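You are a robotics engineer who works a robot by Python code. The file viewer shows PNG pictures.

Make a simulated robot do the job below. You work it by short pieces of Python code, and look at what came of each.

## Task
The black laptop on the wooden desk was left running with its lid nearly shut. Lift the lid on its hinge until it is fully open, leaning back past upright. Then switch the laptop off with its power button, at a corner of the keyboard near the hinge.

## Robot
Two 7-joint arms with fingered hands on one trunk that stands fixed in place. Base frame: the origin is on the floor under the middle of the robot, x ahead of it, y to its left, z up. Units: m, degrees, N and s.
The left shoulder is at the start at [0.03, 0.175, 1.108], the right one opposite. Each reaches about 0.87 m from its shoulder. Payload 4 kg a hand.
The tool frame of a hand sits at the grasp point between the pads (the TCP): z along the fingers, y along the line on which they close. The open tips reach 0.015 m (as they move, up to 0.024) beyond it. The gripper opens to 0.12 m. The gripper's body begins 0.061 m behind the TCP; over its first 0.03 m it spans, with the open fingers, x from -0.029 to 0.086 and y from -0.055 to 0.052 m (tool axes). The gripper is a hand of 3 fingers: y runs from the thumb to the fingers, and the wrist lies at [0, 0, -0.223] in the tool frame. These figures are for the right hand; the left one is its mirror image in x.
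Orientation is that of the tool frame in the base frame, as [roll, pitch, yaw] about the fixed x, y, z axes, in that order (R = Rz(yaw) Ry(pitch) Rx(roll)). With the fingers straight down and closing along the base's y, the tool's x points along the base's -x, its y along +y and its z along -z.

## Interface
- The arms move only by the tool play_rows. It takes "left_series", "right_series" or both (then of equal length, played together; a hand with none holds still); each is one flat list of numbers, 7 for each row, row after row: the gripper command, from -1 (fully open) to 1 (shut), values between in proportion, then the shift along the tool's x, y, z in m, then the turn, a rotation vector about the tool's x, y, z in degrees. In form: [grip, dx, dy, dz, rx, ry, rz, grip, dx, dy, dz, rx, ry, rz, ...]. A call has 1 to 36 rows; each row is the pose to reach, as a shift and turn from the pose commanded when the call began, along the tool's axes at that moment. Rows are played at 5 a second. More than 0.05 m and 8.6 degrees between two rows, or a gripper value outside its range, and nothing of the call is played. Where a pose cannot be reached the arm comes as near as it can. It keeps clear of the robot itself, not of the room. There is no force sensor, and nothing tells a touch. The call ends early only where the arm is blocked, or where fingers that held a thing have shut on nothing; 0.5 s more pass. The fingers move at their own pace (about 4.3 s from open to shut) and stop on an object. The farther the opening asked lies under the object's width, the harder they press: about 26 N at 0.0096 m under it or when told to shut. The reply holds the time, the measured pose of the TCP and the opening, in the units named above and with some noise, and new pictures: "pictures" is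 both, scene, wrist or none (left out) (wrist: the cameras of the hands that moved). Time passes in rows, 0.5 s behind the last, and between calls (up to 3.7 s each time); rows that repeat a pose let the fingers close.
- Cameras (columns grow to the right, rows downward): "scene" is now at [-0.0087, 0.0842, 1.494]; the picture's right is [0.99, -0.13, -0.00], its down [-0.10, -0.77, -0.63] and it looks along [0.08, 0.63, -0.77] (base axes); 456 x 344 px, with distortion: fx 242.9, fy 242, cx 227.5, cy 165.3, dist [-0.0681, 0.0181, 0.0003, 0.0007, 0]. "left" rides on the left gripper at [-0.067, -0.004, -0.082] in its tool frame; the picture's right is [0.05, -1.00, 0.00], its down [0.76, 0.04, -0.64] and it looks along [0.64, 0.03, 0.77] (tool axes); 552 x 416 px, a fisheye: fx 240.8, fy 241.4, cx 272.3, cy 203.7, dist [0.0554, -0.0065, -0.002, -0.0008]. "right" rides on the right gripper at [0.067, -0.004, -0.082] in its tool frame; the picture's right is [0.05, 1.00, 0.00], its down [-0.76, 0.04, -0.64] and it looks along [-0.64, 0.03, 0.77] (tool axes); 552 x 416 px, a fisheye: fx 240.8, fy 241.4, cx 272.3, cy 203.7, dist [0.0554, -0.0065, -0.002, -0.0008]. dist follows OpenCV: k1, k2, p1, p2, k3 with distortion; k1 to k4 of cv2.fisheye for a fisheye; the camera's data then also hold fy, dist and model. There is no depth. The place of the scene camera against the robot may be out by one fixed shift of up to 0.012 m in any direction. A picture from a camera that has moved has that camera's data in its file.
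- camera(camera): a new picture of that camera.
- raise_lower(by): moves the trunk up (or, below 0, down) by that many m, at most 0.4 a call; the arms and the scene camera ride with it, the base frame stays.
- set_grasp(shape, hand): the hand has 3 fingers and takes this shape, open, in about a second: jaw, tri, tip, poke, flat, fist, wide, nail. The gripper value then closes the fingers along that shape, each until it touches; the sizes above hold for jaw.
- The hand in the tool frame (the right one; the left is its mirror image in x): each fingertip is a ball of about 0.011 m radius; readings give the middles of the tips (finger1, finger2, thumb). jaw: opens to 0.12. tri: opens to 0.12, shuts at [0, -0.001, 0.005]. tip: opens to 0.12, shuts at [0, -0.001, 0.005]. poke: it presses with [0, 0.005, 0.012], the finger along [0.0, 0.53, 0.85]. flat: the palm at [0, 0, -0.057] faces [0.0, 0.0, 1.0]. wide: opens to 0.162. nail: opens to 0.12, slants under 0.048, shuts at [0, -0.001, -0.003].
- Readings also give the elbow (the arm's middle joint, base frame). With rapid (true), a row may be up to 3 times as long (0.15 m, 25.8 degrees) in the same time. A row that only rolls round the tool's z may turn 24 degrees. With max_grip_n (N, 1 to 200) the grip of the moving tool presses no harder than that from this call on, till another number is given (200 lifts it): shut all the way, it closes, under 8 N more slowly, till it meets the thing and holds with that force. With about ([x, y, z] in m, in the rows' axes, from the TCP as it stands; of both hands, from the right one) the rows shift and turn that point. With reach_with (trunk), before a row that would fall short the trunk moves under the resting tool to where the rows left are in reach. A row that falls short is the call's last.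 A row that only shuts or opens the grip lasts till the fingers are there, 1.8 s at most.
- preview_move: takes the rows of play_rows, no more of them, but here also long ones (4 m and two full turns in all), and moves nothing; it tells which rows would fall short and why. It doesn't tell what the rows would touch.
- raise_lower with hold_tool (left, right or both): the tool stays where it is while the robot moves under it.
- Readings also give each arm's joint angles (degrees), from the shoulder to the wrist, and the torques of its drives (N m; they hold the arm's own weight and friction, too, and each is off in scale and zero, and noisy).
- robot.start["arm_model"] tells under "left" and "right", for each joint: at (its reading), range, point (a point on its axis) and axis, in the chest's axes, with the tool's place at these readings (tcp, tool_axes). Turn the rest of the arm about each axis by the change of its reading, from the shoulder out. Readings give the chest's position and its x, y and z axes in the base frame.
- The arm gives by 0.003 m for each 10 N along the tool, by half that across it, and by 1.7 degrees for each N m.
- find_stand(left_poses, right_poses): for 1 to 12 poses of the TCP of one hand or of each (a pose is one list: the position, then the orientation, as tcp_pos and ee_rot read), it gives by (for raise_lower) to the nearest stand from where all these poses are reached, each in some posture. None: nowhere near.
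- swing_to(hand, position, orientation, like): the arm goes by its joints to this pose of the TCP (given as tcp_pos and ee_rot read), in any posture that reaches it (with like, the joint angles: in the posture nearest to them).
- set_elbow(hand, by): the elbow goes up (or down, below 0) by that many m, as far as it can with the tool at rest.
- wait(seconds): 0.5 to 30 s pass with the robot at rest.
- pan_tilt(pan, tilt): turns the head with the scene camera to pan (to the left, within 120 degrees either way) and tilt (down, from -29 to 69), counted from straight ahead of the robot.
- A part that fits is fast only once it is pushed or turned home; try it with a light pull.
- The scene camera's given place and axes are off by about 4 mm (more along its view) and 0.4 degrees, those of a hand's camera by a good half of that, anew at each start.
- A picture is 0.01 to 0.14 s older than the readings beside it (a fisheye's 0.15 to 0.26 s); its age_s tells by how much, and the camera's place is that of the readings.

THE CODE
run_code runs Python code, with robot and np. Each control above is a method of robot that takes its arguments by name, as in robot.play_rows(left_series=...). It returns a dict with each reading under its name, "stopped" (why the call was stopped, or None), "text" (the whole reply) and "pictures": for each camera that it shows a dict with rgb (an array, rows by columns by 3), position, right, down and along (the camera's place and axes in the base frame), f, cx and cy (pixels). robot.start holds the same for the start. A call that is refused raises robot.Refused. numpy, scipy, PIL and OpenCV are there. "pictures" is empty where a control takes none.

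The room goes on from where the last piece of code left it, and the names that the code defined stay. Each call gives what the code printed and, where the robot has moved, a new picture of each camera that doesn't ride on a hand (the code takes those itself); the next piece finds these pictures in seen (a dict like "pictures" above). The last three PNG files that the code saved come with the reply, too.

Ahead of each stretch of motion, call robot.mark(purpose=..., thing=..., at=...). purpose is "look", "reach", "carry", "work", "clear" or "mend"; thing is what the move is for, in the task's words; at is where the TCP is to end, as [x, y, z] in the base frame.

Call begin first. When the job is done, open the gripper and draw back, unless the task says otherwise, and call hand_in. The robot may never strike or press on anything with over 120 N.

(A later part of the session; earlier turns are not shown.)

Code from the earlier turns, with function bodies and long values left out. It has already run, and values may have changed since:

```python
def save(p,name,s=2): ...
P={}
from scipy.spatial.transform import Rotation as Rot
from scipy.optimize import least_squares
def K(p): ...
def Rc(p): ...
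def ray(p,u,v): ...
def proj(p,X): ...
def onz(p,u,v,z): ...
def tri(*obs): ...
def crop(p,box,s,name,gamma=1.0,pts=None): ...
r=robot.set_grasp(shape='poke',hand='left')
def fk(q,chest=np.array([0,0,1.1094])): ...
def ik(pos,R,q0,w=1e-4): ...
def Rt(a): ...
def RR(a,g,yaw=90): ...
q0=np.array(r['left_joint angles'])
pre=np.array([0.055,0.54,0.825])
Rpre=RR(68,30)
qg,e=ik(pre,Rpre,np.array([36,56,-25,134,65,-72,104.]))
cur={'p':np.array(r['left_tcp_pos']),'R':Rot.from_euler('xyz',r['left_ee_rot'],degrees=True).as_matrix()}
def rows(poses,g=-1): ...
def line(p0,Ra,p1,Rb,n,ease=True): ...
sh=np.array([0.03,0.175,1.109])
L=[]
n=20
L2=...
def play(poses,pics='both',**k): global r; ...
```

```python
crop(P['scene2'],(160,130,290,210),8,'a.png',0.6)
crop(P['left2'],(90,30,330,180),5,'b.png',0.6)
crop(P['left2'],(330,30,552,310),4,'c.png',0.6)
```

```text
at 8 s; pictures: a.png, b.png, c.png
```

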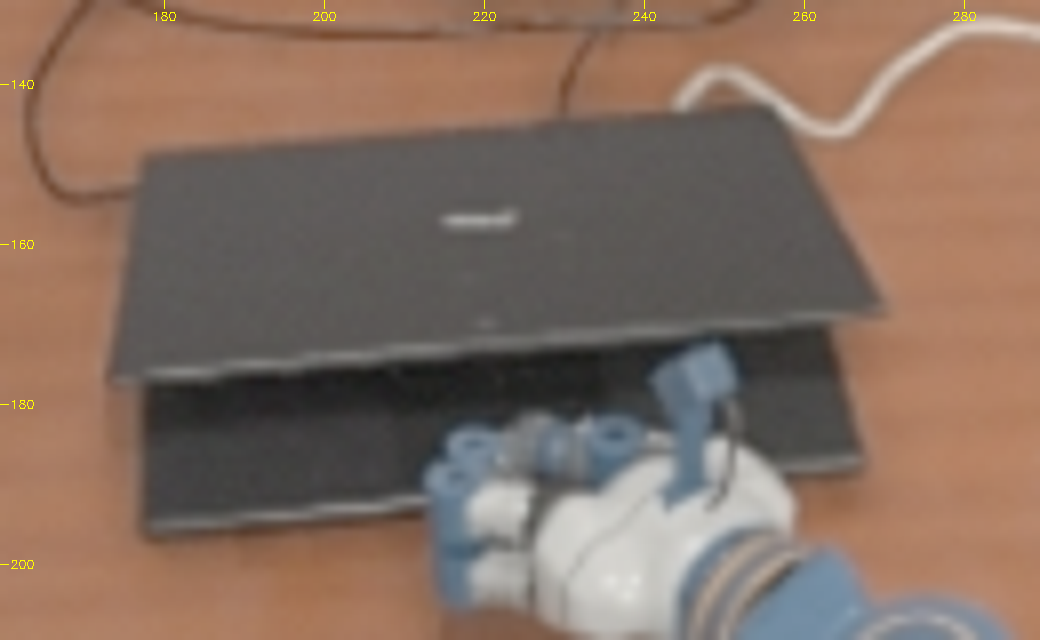

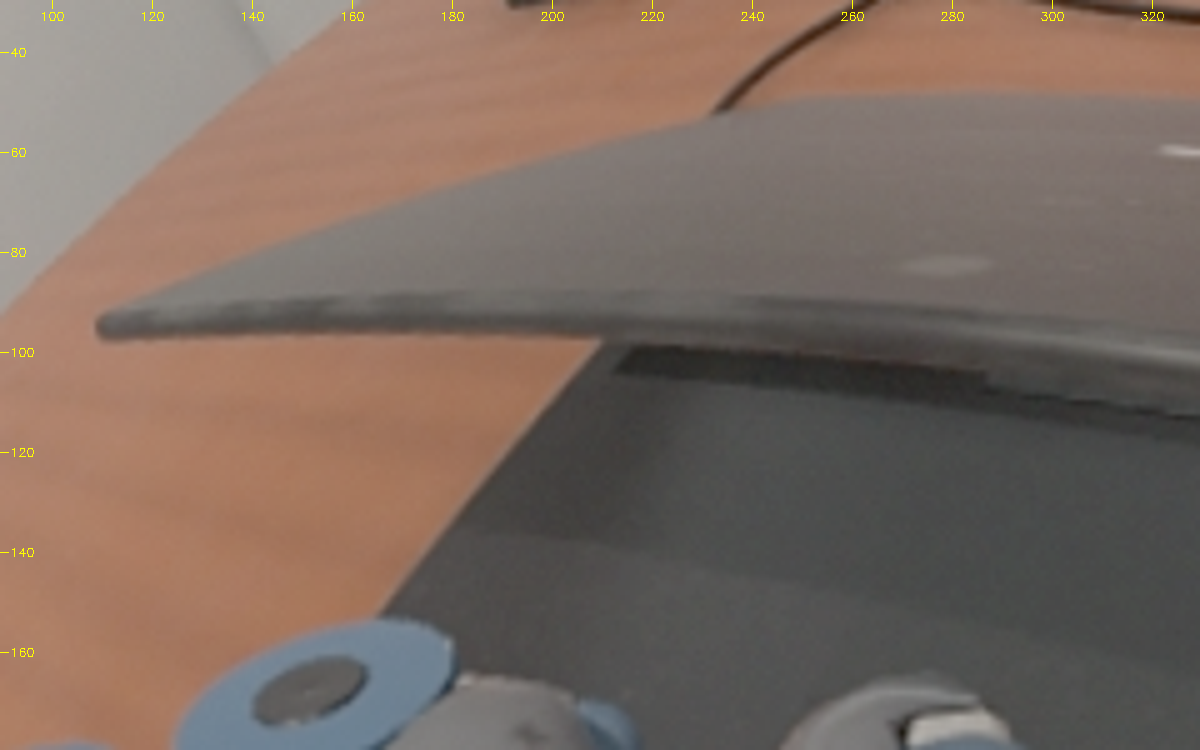

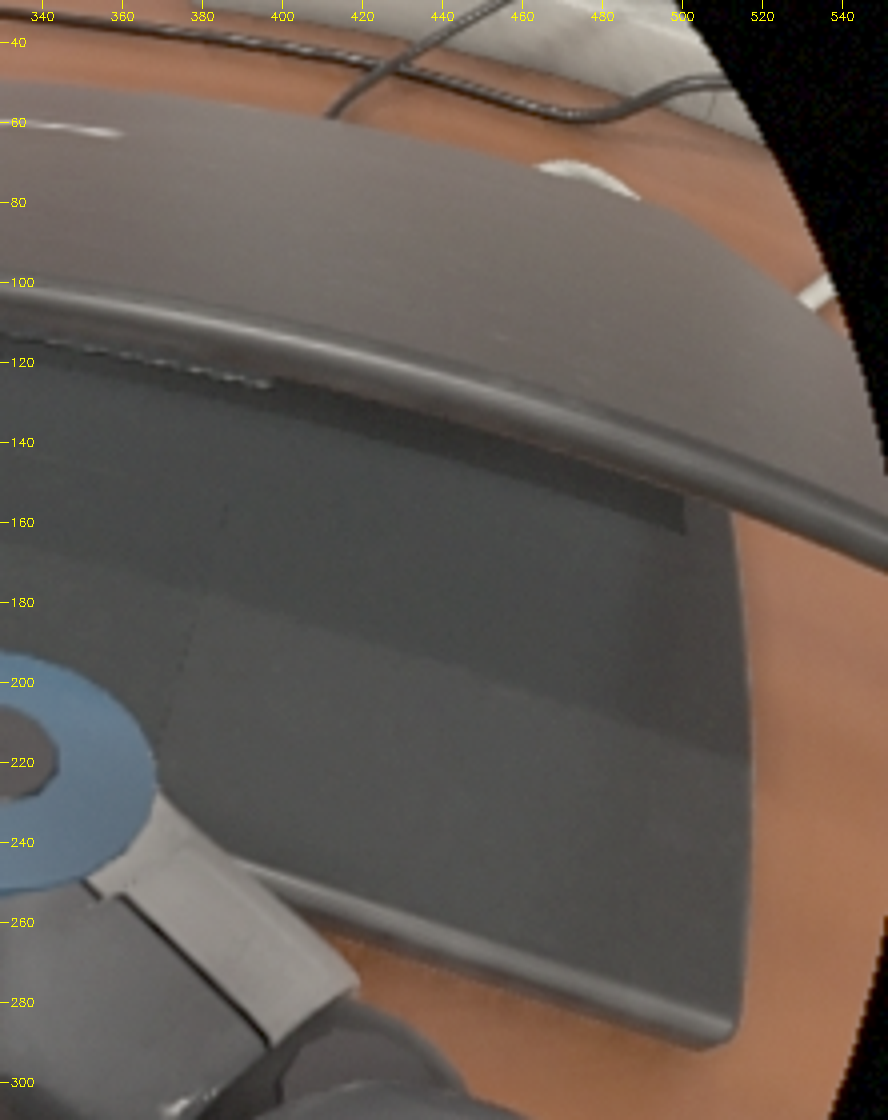

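```python
A,B,S=P['left'],P['left2'],P['scene2']
print('lid FL',tri((A,259,224.8),(B,109,94.5)),tri((A,259,224.8),(B,109,94.5),(S,172.8,177.2)))
print('spot',tri((A,240.7,152.4),(B,278.5,82.6)))
print('logo',tri((A,193,143.5),(B,340,61)), tri((A,193,143.5),(S,219.5,157)))
print('logoL',tri((A,196,152),(B,322,59.5)),'logoR',tri((A,190.5,134.3),(B,359.5,63)))
print('baseFR',tri((A,256,36),(B,512,287)),tri((A,256,36),(S,267.3,187.3)))
print('hingeL',tri((A,173,202),(S,177.2,149)),tri((A,173,202),(B,247,49.5)))
print('hingeR',tri((A,128.5,57.5),(S,256,142.5)),tri((A,128.5,57.5),(B,499,82.5)))
def ony(p,u,v,y):
    o,d=ray(p,u,v); return o+d*(y-o[1])/d[1]
for y in [0.582,0.586]:
    print(y,'lower',[ony(B,u,v,y) for u,v in [(112,97.5),(160,95.7),(208,97.3),(512,157.3),(548,171.5)]])
print('rear',[ony(B,u,v,0.798) for u,v in [(255,48.8),(300,48.5),(400,57.5),(490,79)]])
for z in [0.74,0.745,0.75]:
    print(z,[onz(B,u,v,z) for u,v in [(168,149),(205,102),(517,220),(515,275),(500,162.5),(212,104)]])
```

```text
lid FL (array([-0.1143,  0.5798,  0.8511]), [0.0039, 0.0039]) (array([-0.1247,  0.5826,  0.8464]), [0.006, 0.0042, 0.003])
spot (array([0.0388, 0.5986, 0.8428]), [0.0026, 0.0026])
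logo (array([0.0454, 0.6873, 0.8084]), [0.0026, 0.0026]) (array([0.0415, 0.6933, 0.7983]), [0.0026, 0.0026])
logoL (array([0.0298, 0.6848, 0.8101]), [0.0019, 0.0019]) logoR (array([0.0623, 0.6884, 0.8076]), [0.0031, 0.0031])
baseFR (array([0.2108, 0.5655, 0.7563]), [0.0007, 0.0007]) (array([0.2071, 0.5685, 0.7447]), [0.0036, 0.0036])
hingeL (array([-0.1274,  0.8025,  0.7514]), [0.0022, 0.0022]) (array([-0.1209,  0.789 ,  0.767 ]), [0.0073, 0.0073])
hingeR (array([0.2107, 0.8037, 0.7456]), [0.0019, 0.0019]) (array([0.211 , 0.7898, 0.7678]), [0.0016, 0.0016])
0.582 lower [array([-0.1309,  0.582 ,  0.8436]), array([-0.0499,  0.582 ,  0.8438]), array([-0.0024,  0.582 ,  0.8432]), array([0.1503, 0.582 , 0.8432]), array([0.1697, 0.582 , 0.8436])]
0.586 lower [array([-0.1425,  0.586 ,  0.8402]), array([-0.0574,  0.586 ,  0.8404]), array([-0.0075,  0.586 ,  0.8398]), array([0.1528, 0.586 , 0.8398]), array([0.1731, 0.586 , 0.8402])]
rear [array([-0.1216,  0.798 ,  0.764 ]), array([-0.0472,  0.798 ,  0.7638]), array([0.0866, 0.798 , 0.7644]), array([0.2   , 0.798 , 0.7651])]
0.74 [array([-0.1502,  0.6016,  0.74  ]), array([-0.1542,  0.6915,  0.74  ]), array([0.2243, 0.6302, 0.74  ]), array([0.2244, 0.5815, 0.74  ]), array([0.2083, 0.6887, 0.74  ]), array([-0.138 ,  0.6883,  0.74  ])]
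0.745 [array([-0.143 ,  0.5987,  0.745 ]), array([-0.1468,  0.686 ,  0.745 ]), array([0.2207, 0.6265, 0.745 ]), array([0.2208, 0.5792, 0.745 ]), array([0.2052, 0.6833, 0.745 ]), array([-0.131 ,  0.6829,  0.745 ])]
0.75 [array([-0.1357,  0.5958,  0.75  ]), array([-0.1394,  0.6805,  0.75  ]), array([0.2171, 0.6228, 0.75  ]), array([0.2172, 0.5769, 0.75  ]), array([0.202 , 0.6779, 0.75  ]), array([-0.1241,  0.6775,  0.75  ])]
at 8 s; pictures: none, as the robot has not moved
```

```python
def adj(p,d):
    q=dict(p);R=Rc(p);R2=R@Rot.from_rotvec(d[3:6],degrees=True).as_matrix()
    q['position']=np.array(p['position'])+R@d[:3];q['right'],q['down'],q['along']=R2.T
    return q
def lap(m):
    cx,hy,hz,yaw,W,Ln,th=m
    Rz=Rot.from_euler('z',yaw,degrees=True).as_matrix();o=np.array([cx,hy,hz])
    def lid(u,s,n=0,t=th):
        t=np.radians(t);return o+Rz@np.array([u*W/2,-s*Ln*np.cos(t)+n*np.sin(t),s*Ln*np.sin(t)+n*np.cos(t)])
    return lid
def dline(p,uv,a,b):
    o,d=ray(p,*uv);n=np.cross(a-o,b-o);return 241*d@n/np.linalg.norm(n)
def res(x):
    a,b,s=adj(A,x[7:13]),adj(B,x[7:13]),adj(S,x[13:19]);l=lap(x[:7]);e=[];h=0.003
    for p,uv,X in [(a,(259,224.8),l(-1,1,h)),(b,(109,94.5),l(-1,1)),(s,(172.8,177.2),l(-1,1)),(a,(238.3,38.3),l(1,1,h)),(s,(270.5,168.6),l(1,1)),
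        (a,(173,202),l(-1,0,h)),(s,(177.2,149),l(-1,0,h)),(a,(128.5,57.5),l(1,0,h)),(s,(256,142.5),l(1,0,h)),
        (a,(256,35.5),l(1,1,-h-.002,0)),(b,(513.5,287),l(1,1,-h-.002,0)),(s,(267.5,186.8),l(1,1,-h-.002,0)),(s,(177,195.4),l(-1,1,-h-.002,0)),(a,(267,196.3),l(-1,1,-h-.002,0)),
        (a,(193,143.5),l(x[19],x[20],h)),(b,(340,61),l(x[19],x[20],h)),(s,(219.5,157),l(x[19],x[20],h)),
        (a,(240.7,152.4),l(x[21],x[22],h)),(b,(278.5,82.6),l(x[21],x[22],h)),(s,(220.3,169.9),l(x[21],x[22],h))]:
        e+=list(proj(p,X)[0]-uv)
    for uv in [(160,95.7),(208,97.3),(512,157.3),(548,171.5)]: e.append(dline(b,uv,l(-1,.995,-h),l(1,.995,-h)))
    for uv in [(255,48.8),(300,48.5),(400,57.5),(490,79)]: e.append(dline(b,uv,l(-1,0.005,h),l(1,0.005,h)))
    for uv in [(168,149),(205,102)]: e.append(dline(b,uv,l(-1,0,-h-.002,0),l(-1,1,-h-.002,0)))
    for uv in [(517,220),(515,275)]: e.append(dline(b,uv,l(1,0,-h-.002,0),l(1,1,-h-.002,0)))
    return np.r_[np.array(e)/0.7,x[7:10]/0.0025,x[10:13]/0.3,x[13:16]/0.007,x[16:19]/0.4]
x0=np.r_[0.043,0.795,0.76,0,0.335,0.228,21.5,np.zeros(12),0,0.5,0,0.9]
fit=least_squares(res,x0,x_scale='jac');X=fit.x;print(X);print(fit.fun.round(1));print(np.sqrt(np.diag(np.linalg.inv(fit.jac.T@fit.jac)))[:7])
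l=lap(X[:7]);print('edge low',l(0,1,-0.003),'rear',l(0,0))
```

```text
[ 0.0491  0.7815  0.7676 -0.2871  0.324   0.2196 21.877   0.0018  0.0008
  0.0002 -0.0914  0.301   0.3658  0.0056  0.001   0.0071  0.0433  0.2776
 -0.3186 -0.0019  0.4962 -0.0348  0.9284]
[-0.4  0.6  1.1  0.5  0.7  0.3 -0.1 -0.2 -0.7 -0.3  0.4  1.   0.3 -0.2
 -0.4  0.1 -0.2 -0.4 -0.5 -0.1  0.   0.5  0.1 -0.1  0.5  0.4  1.  -0.3
 -0.1 -0.   0.   0.2 -0.2  0.4  0.7 -0.6 -0.1 -1.  -0.1  0.  -0.5  0.4
  0.2 -0.5  0.4  0.5 -0.1 -1.  -1.4  0.6 -0.1 -0.2  0.7  0.3  0.1 -0.3
  1.   1.2  0.8  0.1  1.   0.1  0.7 -0.8]
[0.0017 0.0017 0.0021 0.2311 0.0016 0.0014 0.1629]
edge low [0.0481 0.5766 0.8466] rear [0.0491 0.7815 0.7676]
at 8 s; pictures: none, as the robot has not moved
```

```python
H=np.array([0.049,0.7825,0.767]);Ln=0.220
tipc=np.array([0.0002,-0.0015,0.0015])
def arc(th,clear=0.0):
    s=np.interp(th,[22,100],[0.013,0.019]);a=np.interp(th,[70,135],[68,52]);R_=RR(a,30)
    t=np.radians(th);e=np.array([0,-np.cos(t),np.sin(t)]);n=np.array([0,np.sin(t),np.cos(t)])
    return H+(Ln-s)*e-(0.014+clear)*n-R_@tipc,R_
pin=arc(22,0.014)[0];print(pin)
L=[(pre+(pin-pre)*t+np.array([0,0,-0.004])*4*t*(1-t),Rpre) for t in (0.25,0.55,0.82,1.0)]
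L+=[arc(22,0.006),arc(22.5)]+[arc(t) for t in (25,28,31.5,35.5,40,44.5,49,53,57,60)]
robot.mark(purpose="work",thing="laptop lid",at=[float(x) for x in L[-1][0]])
play(L,'none')
def shot(k):
    for c in ['scene','left']:
        P[c+k]=robot.camera(camera=c)['pictures'][c]
    save(P['left'+k],'left.png')
def ov(k,th):
    s=adj(P['scene'+k],X[13:19])
    crop(s,(150,70,300,210),6,'a.png',0.7,proj(s,[l(u,1,-0.003,th) for u in(-1,1)]+[l(u,v,-0.005,0) for u in(-1,1) for v in (0,1)]))
shot('3');ov('3',60)
```

```text
[0.0485 0.5783 0.8195]
t: 11.4
left_tcp_pos: [0.0486, 0.6661, 0.9377]
left_ee_rot: [149.7, 68.0, -90.4]
left_width: 0.0
left_shape: poke
left_fingertips: [[-0.0152, 0.028, -0.017], [0.0146, 0.0286, -0.0164], [0.0006, -0.0002, 0.0005]]
left_joint angles: [9.2, 75.4, -84.4, 126.5, 30.1, -18.0, 138.5]
left_joint torques: [-3.38, -11.3, -8.37, -0.81, 0.43, -1.31, 0.04]
left_elbow: [0.3417, 0.2824, 1.152]
left joints allow a turn about the tool's z of: [360.0, -90.0]
chest position: [-0.0003, 0.0007, 1.1084] 
stopped None aim [0.0485 0.6665 0.9377]
at 11 s; pictures: scene, left.png, a.png
```

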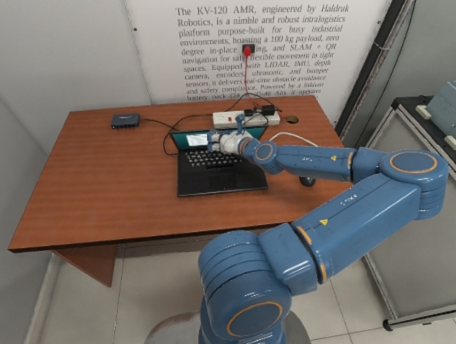

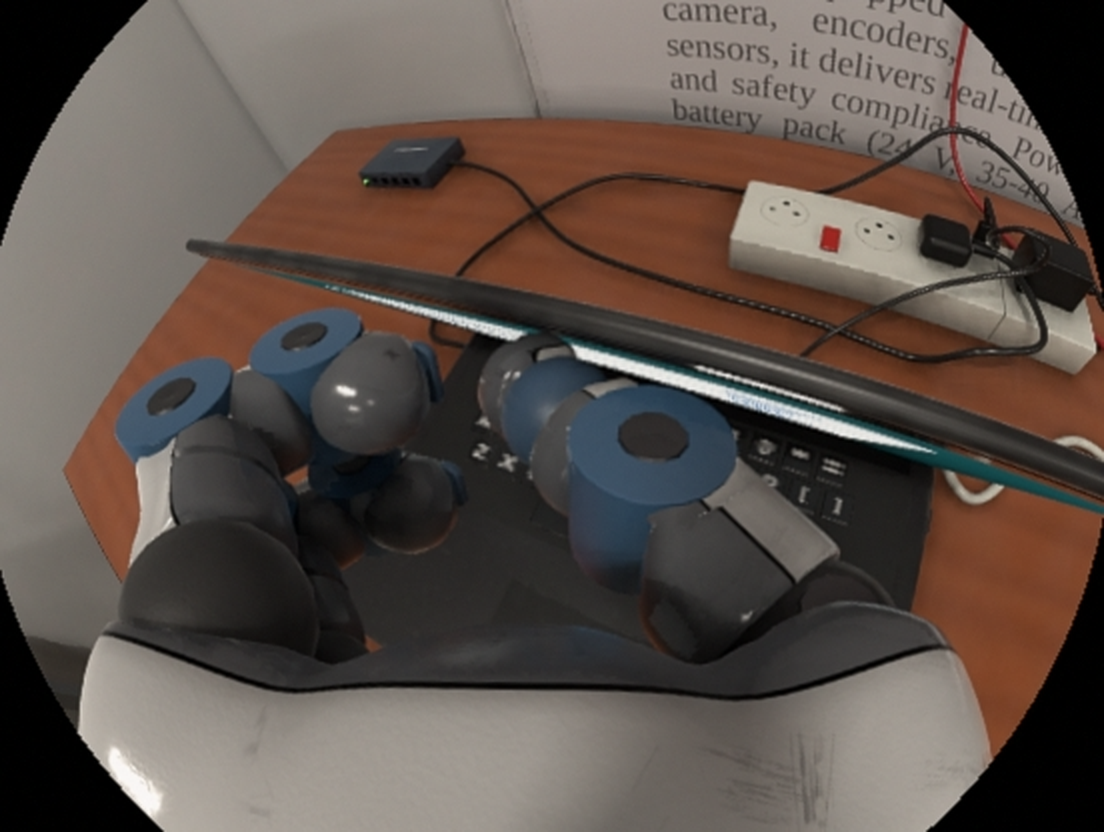

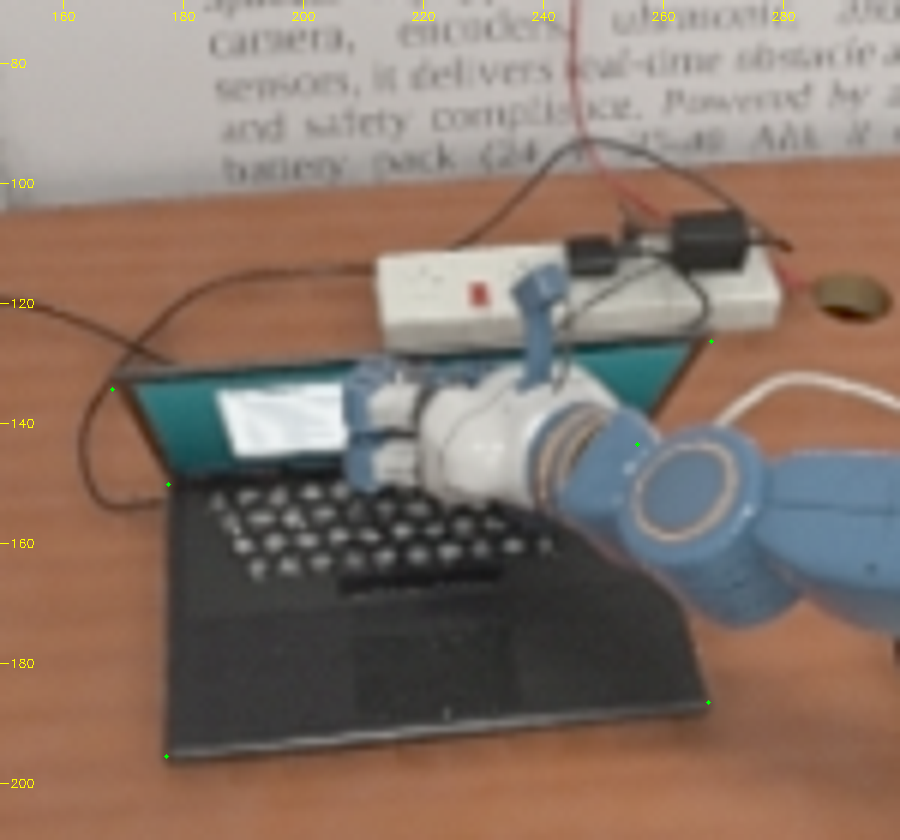

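```python
def onx(p,u,v,x):
    o,d=ray(p,u,v); return o+d*(x-o[0])/d[0]
b=adj(P['left3'],X[7:13]);s=adj(P['scene3'],X[13:19])
c1=onx(b,93,122.5,-0.1135);c2=tri((b,93,122.5),(s,168.3,132.3))
for c in (c1,c2[0]): print(c,np.hypot(*(c-H)[1:]),np.degrees(np.arctan2(c[2]-H[2],H[1]-c[1])))
crop(P['left3'],(340,170,500,310),6,'a.png',0.5)
```

```text
[-0.1135  0.6755  0.9605] 0.2210517182442972 61.06350247206809
[-0.1128  0.6752  0.9605] 0.2212299856138983 60.99454582712205
at 11 s; pictures: a.png
```

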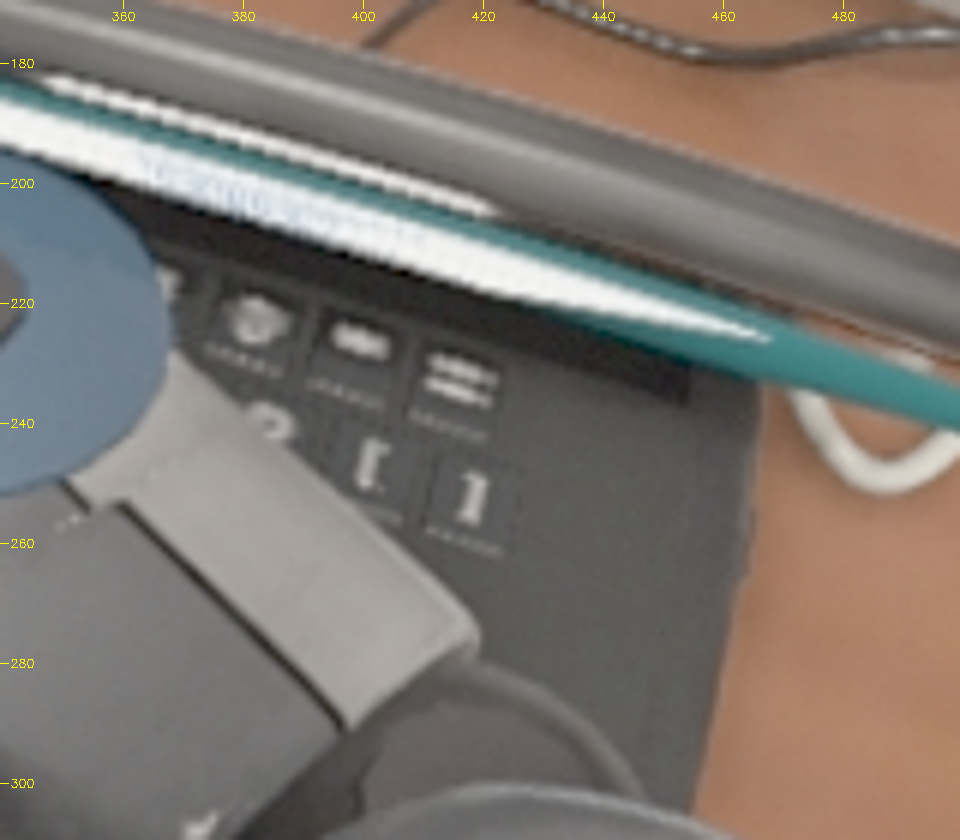

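```python
L=[arc(t) for t in (63,67,71.5,76,80.5,85,89.5,94,98,101.5,104,106)]
robot.mark(purpose="work",thing="laptop lid",at=[float(x) for x in L[-1][0]])
play(L,'none');shot('4');ov('4',106)
def front(k):
    p=P['scene'+k];a=p['rgb'].astype(float);red=a[...,0]-a[...,2];s=adj(p,X[13:19]);o=[]
    for u0,u1,v0,v1 in [(182,200,187,204),(245,262,181,198)]:
        pr=red[v0:v1,u0:u1].mean(1);f=(pr-pr[:2].mean())/(pr[-2:].mean()-pr[:2].mean());v=v1-0.5-f.sum()
        o+=[v,onz(s,(u0+u1-1)/2,v,0.755)[1]]
    return np.array(o)
for k in '234': print(k,front(k))
```

```text
t: 14.2
left_tcp_pos: [0.0489, 0.8232, 0.9665]
left_ee_rot: [150.3, 59.3, -89.6]
left_width: 0.0
left_shape: poke
left_fingertips: [[-0.0152, 0.028, -0.017], [0.0146, 0.0286, -0.0164], [0.0003, -0.0019, 0.0019]]
left_joint angles: [29.8, 64.1, -83.6, 90.5, 22.3, 4.4, 126.9]
left_joint torques: [-2.26, -15.29, -7.14, -3.0, -0.18, -0.92, -0.02]
left_elbow: [0.2726, 0.3913, 1.1807]
left joints allow a turn about the tool's z of: [360.0, -90.0]
chest position: [-0.0004, 0.0005, 1.1084] 
stopped None aim [0.0485 0.8228 0.9653]
2 [196.7182   0.5577 187.73     0.5683]
3 [196.5608   0.5577 191.2173   0.5528]
4 [196.5596   0.5576 190.7697   0.5546]
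at 14 s; pictures: scene, left.png, a.png
```

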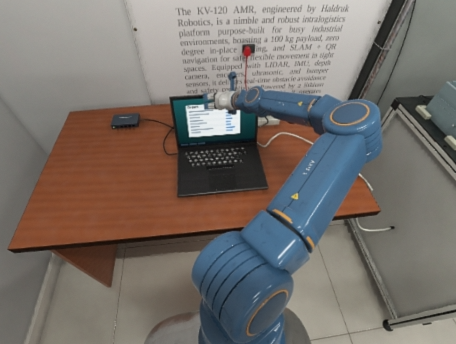

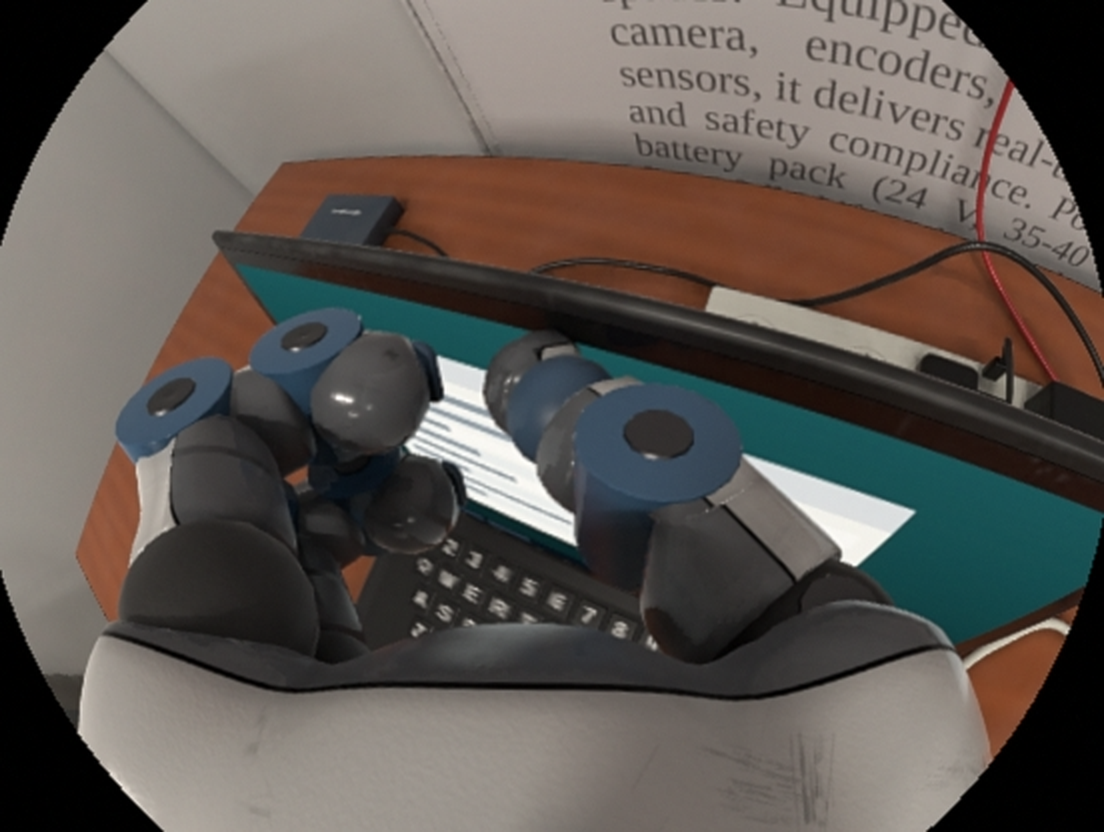

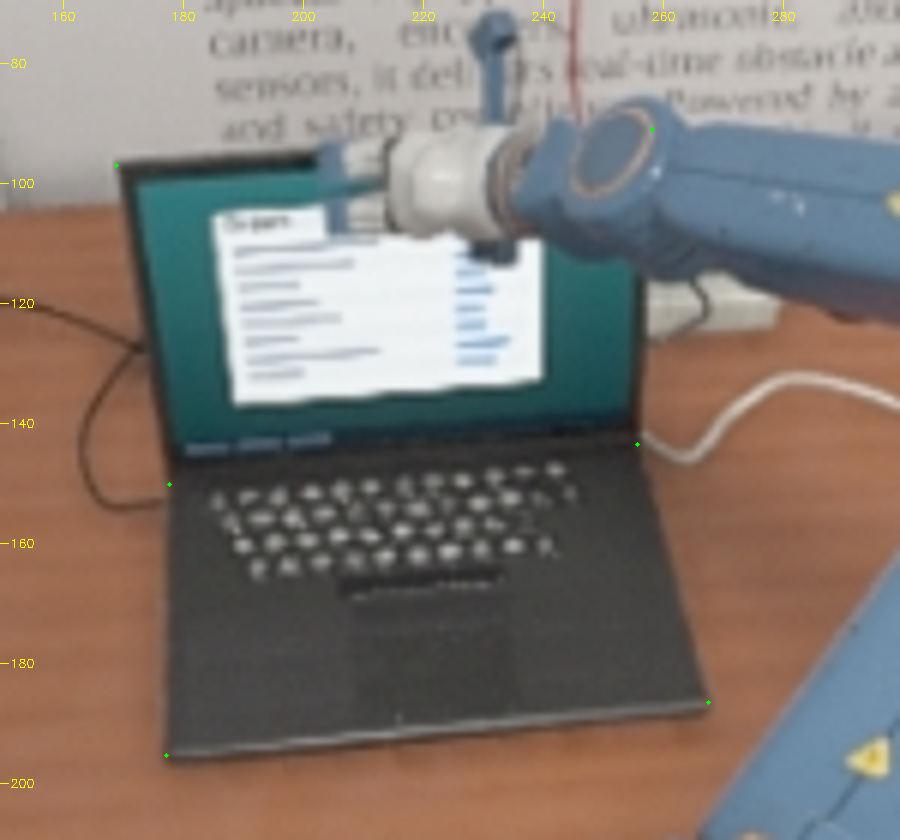

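```python
f0=front('4');th=106
robot.mark(purpose="work",thing="laptop lid",at=[float(x) for x in arc(130)[0]])
while th<135:
    play([arc(th+2.5),arc(th+5)],'none');th+=5;k='t%d'%th;shot(k);f=front(k);print('==',th,f,f-f0)
    tp=np.array(r['left_fingertips'][2])
    if r['stopped'] or f[1]-f0[1]>0.0015 or np.linalg.norm(tp-tipc)>0.003: break
ov(k,th)
```

```text
t: 14.9
left_tcp_pos: [0.049, 0.8416, 0.9615]
left_ee_rot: [149.9, 58.0, -89.9]
left_width: 0.0
left_shape: poke
left_fingertips: [[-0.0152, 0.028, -0.017], [0.0146, 0.0286, -0.0164], [0.0003, -0.0019, 0.0019]]
left_joint angles: [33.1, 64.5, -82.6, 85.1, 22.2, 7.9, 126.4]
left_joint torques: [-2.84, -16.15, -7.07, -2.78, -0.15, -1.02, -0.01]
left_elbow: [0.2644, 0.4062, 1.1723]
left joints allow a turn about the tool's z of: [360.0, -80.0]
chest position: [-0.0004, 0.0008, 1.1084] 
stopped None aim [0.0485 0.8398 0.9609]
== 111 [196.5779   0.5575 190.8351   0.5543] [ 0.0183 -0.0001  0.0654 -0.0003]
t: 15.8
left_tcp_pos: [0.0485, 0.8575, 0.9556]
left_ee_rot: [150.3, 56.7, -89.9]
left_width: 0.0
left_shape: poke
left_fingertips: [[-0.0152, 0.028, -0.017], [0.0146, 0.0286, -0.0164], [0.0003, -0.0019, 0.0019]]
left_joint angles: [36.9, 63.8, -79.9, 79.4, 16.7, 10.5, 130.1]
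left_joint torques: [-2.79, -16.58, -6.46, -2.69, -0.18, -0.75, 0.0]
left_elbow: [0.2509, 0.4187, 1.1703]
left joints allow a turn about the tool's z of: [360.0, -80.0]
chest position: [-0.0003, 0.0006, 1.1083] 
stopped None aim [0.0485 0.8564 0.9551]
== 116 [196.5817   0.5574 190.809    0.5543] [ 0.0221 -0.0002  0.0393 -0.0003]
t: 16.7
left_tcp_pos: [0.0488, 0.8733, 0.9469]
left_ee_rot: [149.7, 55.2, -90.1]
left_width: 0.0
left_shape: poke
left_fingertips: [[-0.0152, 0.028, -0.017], [0.0146, 0.0286, -0.0164], [0.0003, -0.0019, 0.0019]]
left_joint angles: [40.5, 64.8, -78.6, 73.1, 16.9, 14.3, 129.6]
left_joint torques: [-2.23, -17.56, -6.63, -3.02, -0.26, -0.65, -0.01]
left_elbow: [0.2374, 0.431, 1.159]
left joints allow a turn about the tool's z of: [360.0, -70.0]
chest position: [-0.0003, 0.0008, 1.1083] 
stopped None aim [0.0485 0.8724 0.9478]
== 121 [196.5642   0.5576 190.3504   0.5564] [ 0.0046  0.     -0.4193  0.0018]
t: 17.6
left_tcp_pos: [0.0488, 0.8885, 0.9394]
left_ee_rot: [149.6, 54.6, -90.2]
left_width: 0.0
left_shape: poke
left_fingertips: [[-0.0152, 0.028, -0.017], [0.0146, 0.0286, -0.0164], [0.0004, -0.0002, 0.0005]]
left_joint angles: [44.4, 66.3, -77.7, 66.5, 17.3, 17.8, 129.9]
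left_joint torques: [-2.41, -17.6, -5.89, -2.5, -0.21, -0.64, -0.02]
left_elbow: [0.2258, 0.4442, 1.1435]
left joints allow a turn about the tool's z of: [360.0, -70.0]
chest position: [-0.0003, 0.0004, 1.1083] 
stopped None aim [0.0485 0.8878 0.9392]
== 126 [196.6063   0.5573 189.9468   0.558 ] [ 0.0466 -0.0003 -0.8229  0.0034]
t: 18.5
left_tcp_pos: [0.0484, 0.9021, 0.931]
left_ee_rot: [149.7, 53.3, -89.8]
left_width: 0.0
left_shape: poke
left_fingertips: [[-0.0152, 0.028, -0.017], [0.0146, 0.0286, -0.0164], [0.0004, -0.0002, 0.0005]]
left_joint angles: [48.3, 67.4, -76.5, 59.6, 17.5, 21.8, 129.8]
left_joint torques: [-2.57, -17.5, -5.35, -3.85, -0.15, -1.01, 0.09]
left_elbow: [0.2107, 0.4569, 1.133]
left joints allow a turn about the tool's z of: [350.0, -60.0]
chest position: [-0.0002, -0.0008, 1.1085] 
stopped None aim [0.0485 0.9023 0.9293]
== 131 [195.1361   0.5634 187.4421   0.5686] [-1.4235  0.0057 -3.3275  0.0141]
at 18 s; pictures: scene, left.png, a.png
```

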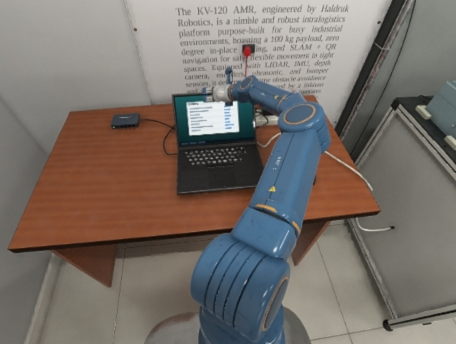

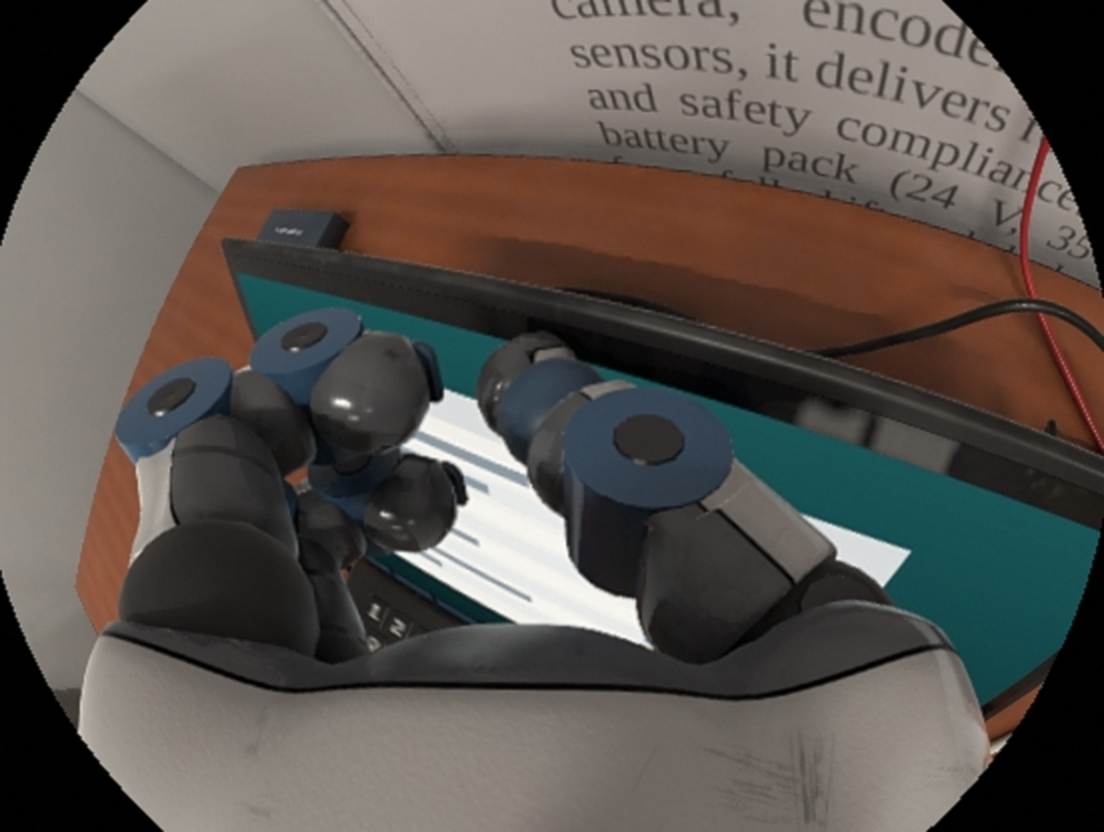

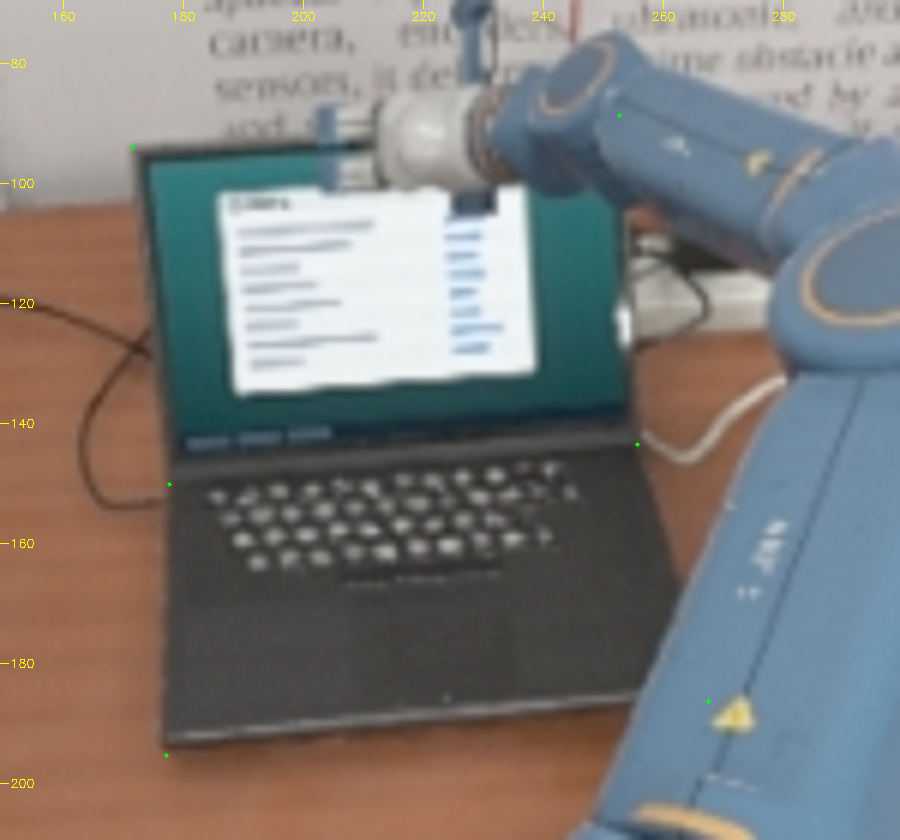

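```python
def enh(p,box,s,name,lo_=10,hi_=110,pts=None):
    q=dict(p);q['rgb']=np.clip((p['rgb'].astype(float)-lo_)/(hi_-lo_)*255,0,255);crop(q,box,s,name,1.0,pts)
av=dict(P['scene4']);av['rgb']=np.mean([P['scene'+k]['rgb'] for k in ['4','t111','t116','t121']],0)
enh(av,(170,135,270,175),12,'a.png')
enh(P['leftt131'],(150,260,260,335),9,'b.png',5,80)
enh(P['leftt116'],(150,230,280,335),8,'c.png',5,80)
```

```text
at 18 s; pictures: a.png, b.png, c.png
```

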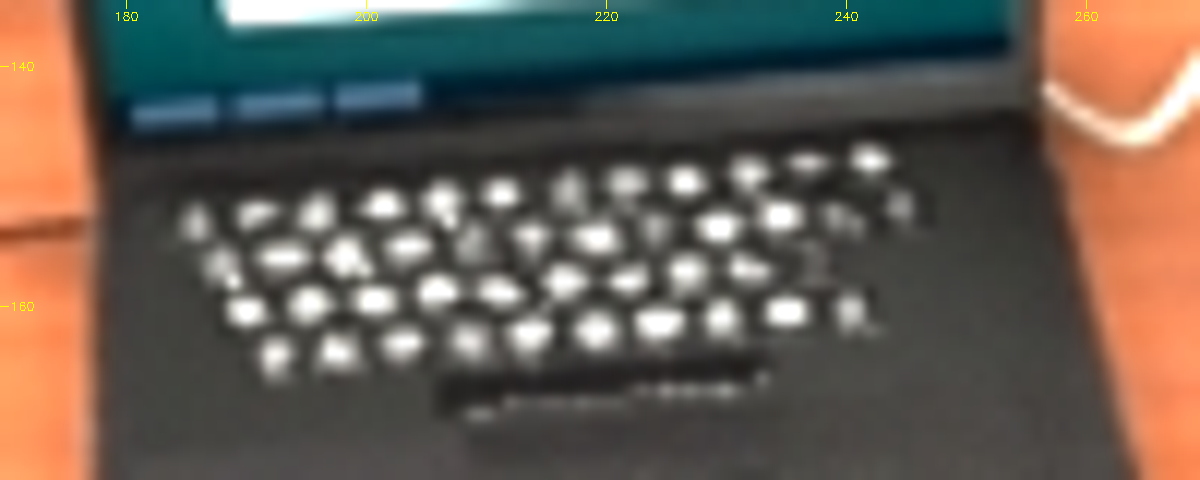

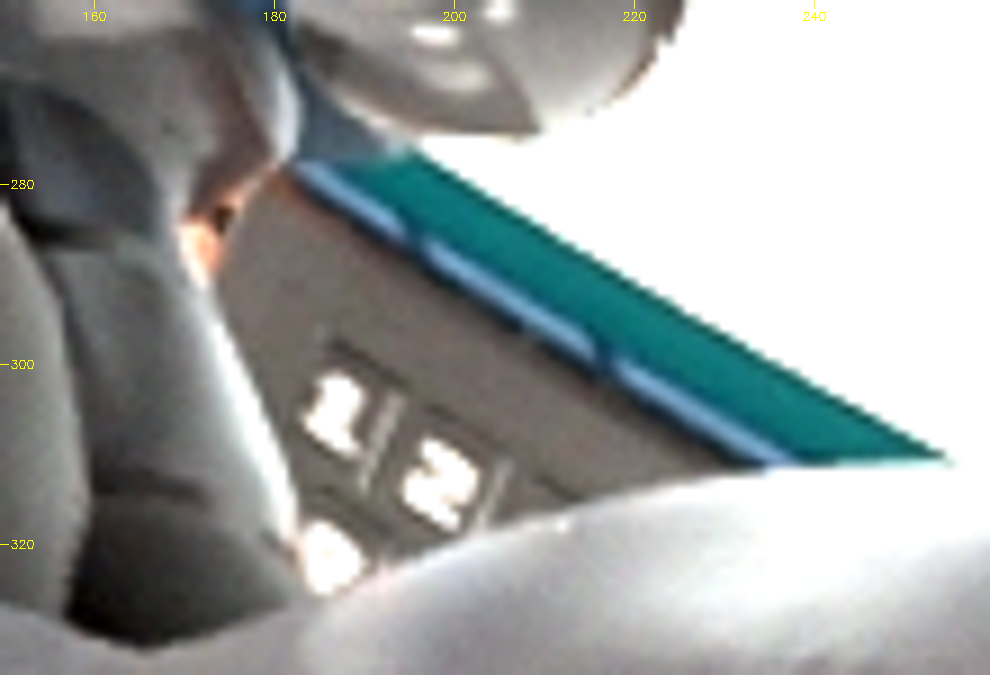

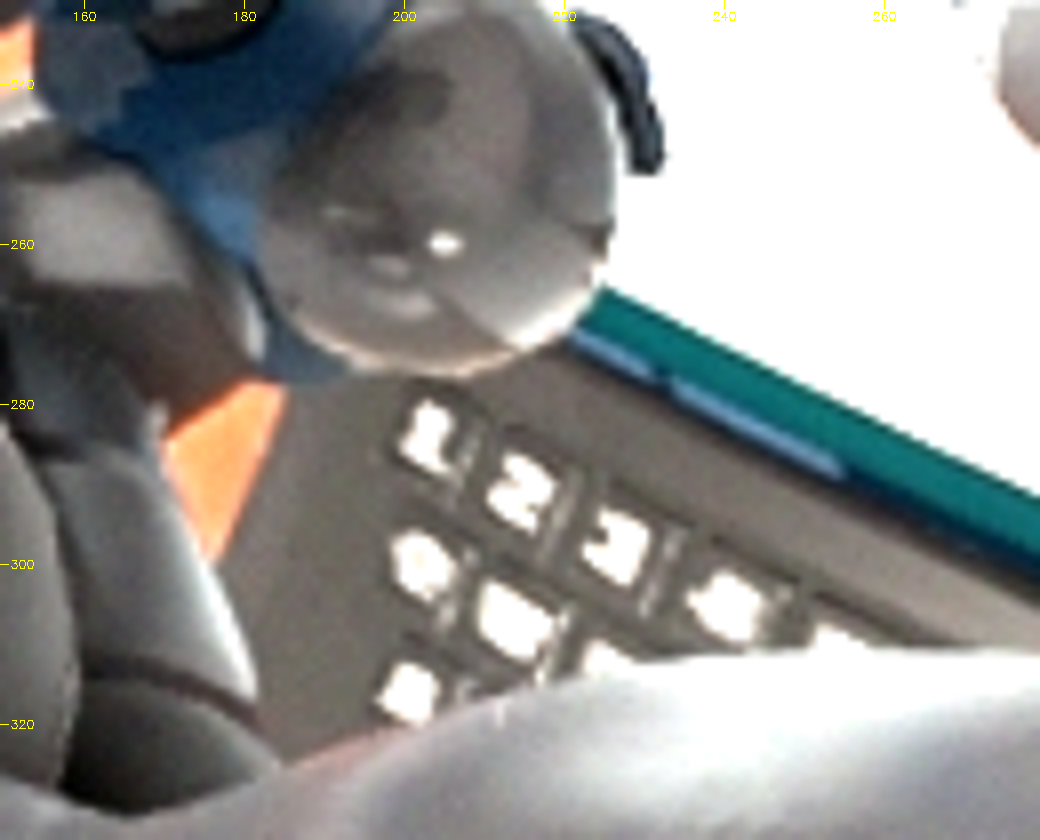

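```python
enh(P['left3'],(360,190,490,310),8,'a.png',10,60)
enh(av,(170,135,270,175),12,'b.png',22,55)
enh(P['left4'],(150,230,340,335),6,'c.png',10,65)
s=adj(P['scene4'],X[13:19])
for n_,uv in [('1',(185.8,153)),('=',(242,147.7)),(']',(244.5,151.5)),('Z',(192.3,164)),('/',(240.3,160.3))]: print(n_,onz(s,*uv,0.764))
```

```text
1 [-0.0801  0.7612  0.764 ]
= [0.1496 0.7627 0.764 ]
] [0.1562 0.7404 0.764 ]
Z [-0.0561  0.6999  0.764 ]
/ [0.1316 0.6959 0.764 ]
at 18 s; pictures: a.png, b.png, c.png
```

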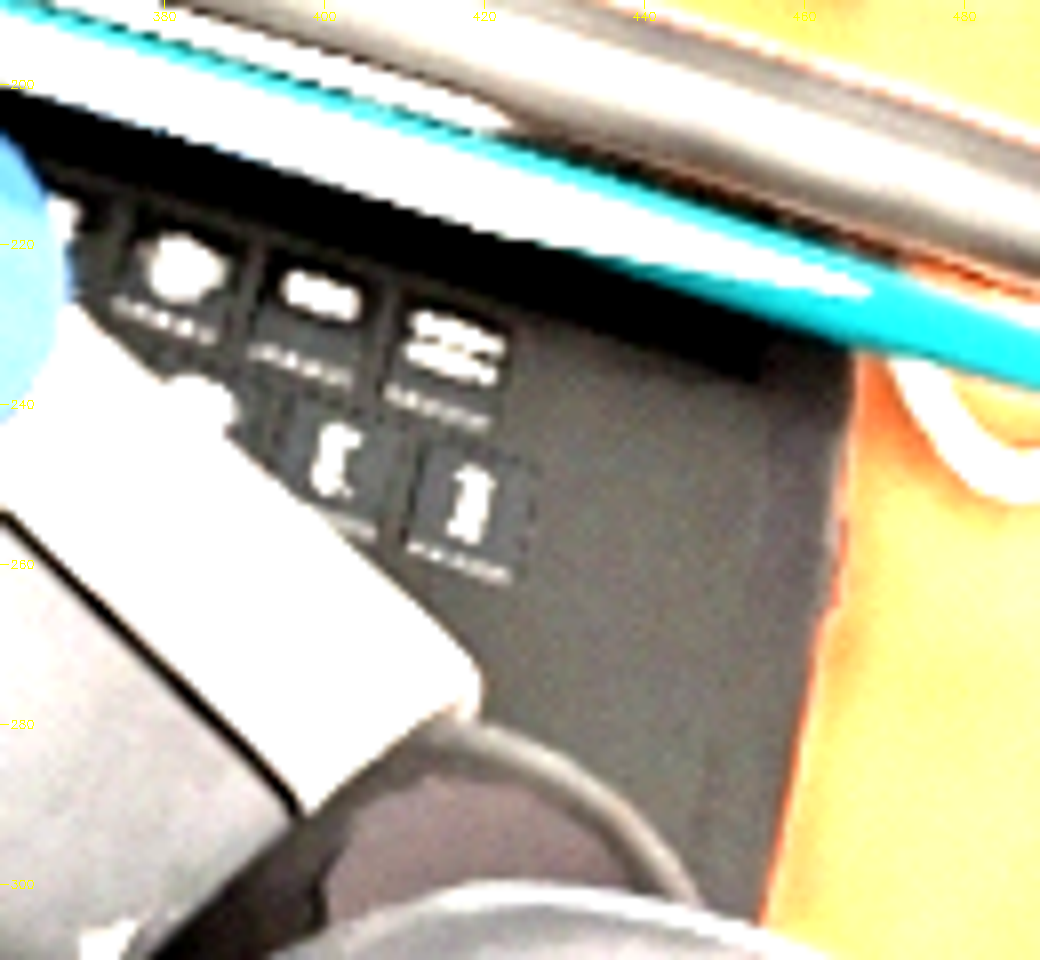

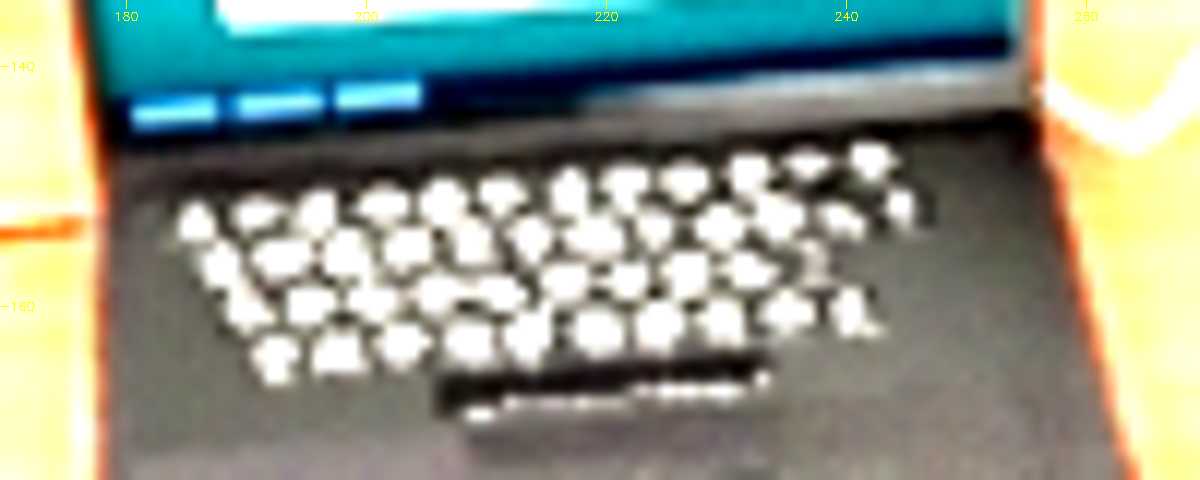

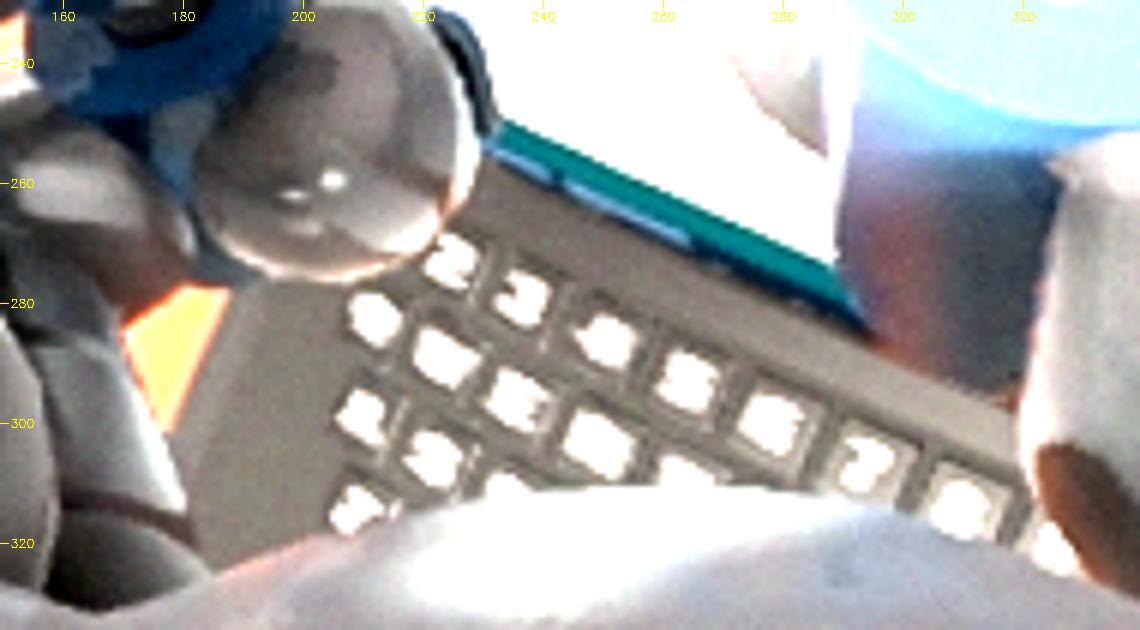

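```python
L=[arc(t) for t in (129.7,128.3,127,125.5,123.5,120)]
pv=np.array([0.07,0.715,0.845]);Rv=RR(17,0)
L2=line(L[-1][0],L[-1][1],pv,Rv,10)
print(robot.preview_move(left_series=rows(L+L2))['text'])
robot.mark(purpose="clear",thing="laptop lid",at=[float(x) for x in L[-1][0]])
play(L,'none')
robot.mark(purpose="reach",thing="power button",at=[float(x) for x in pv])
play(L2,'none');shot('5');ov('5',126);print(front('5'))
enh(P['left5'],(40,20,520,220),3,'b.png',5,90)
```

```text
every row is in reach
left fingertips at the last pose, as now bent (base frame): [[0.042, 0.725, 0.866], [0.042, 0.696, 0.857], [0.07, 0.716, 0.845]]
t: 20.2
left_tcp_pos: [0.0487, 0.8701, 0.9507]
left_ee_rot: [150.1, 55.5, -90.1]
left_width: 0.0
left_shape: poke
left_fingertips: [[-0.0152, 0.028, -0.017], [0.0146, 0.0286, -0.0164], [-0.0001, -0.0021, 0.0019]]
left_joint angles: [39.9, 64.4, -78.9, 74.4, 17.3, 13.5, 129.1]
left_joint torques: [-2.19, -16.53, -6.96, -2.94, -0.23, -0.5, 0.09]
left_elbow: [0.2406, 0.4269, 1.1627]
left joints allow a turn about the tool's z of: [360.0, -80.0]
chest position: [0.0004, 0.0005, 1.1077] 
stopped None aim [0.0485 0.8693 0.9494]
t: 22.6
left_tcp_pos: [0.0697, 0.7142, 0.8465]
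left_ee_rot: [180.0, 17.1, -90.1]
left_width: 0.0
left_shape: poke
left_fingertips: [[-0.0152, 0.028, -0.017], [0.0146, 0.0286, -0.0164], [0.0001, -0.0011, 0.0018]]
left_joint angles: [74.6, 30.4, -14.2, 97.0, 13.3, 16.7, 83.9]
left_joint torques: [-0.19, -16.68, -0.2, -4.96, 0.05, -0.33, 0.02]
left_elbow: [0.0728, 0.4473, 1.2953]
left joints allow a turn about the tool's z of: [320.0, -130.0]
chest position: [0.0004, 0.0004, 1.1077] 
stopped None aim [0.07  0.715 0.845]
[196.6677   0.5571 199.0108   0.5205]
at 23 s; pictures: scene, left.png, a.png, b.png
```

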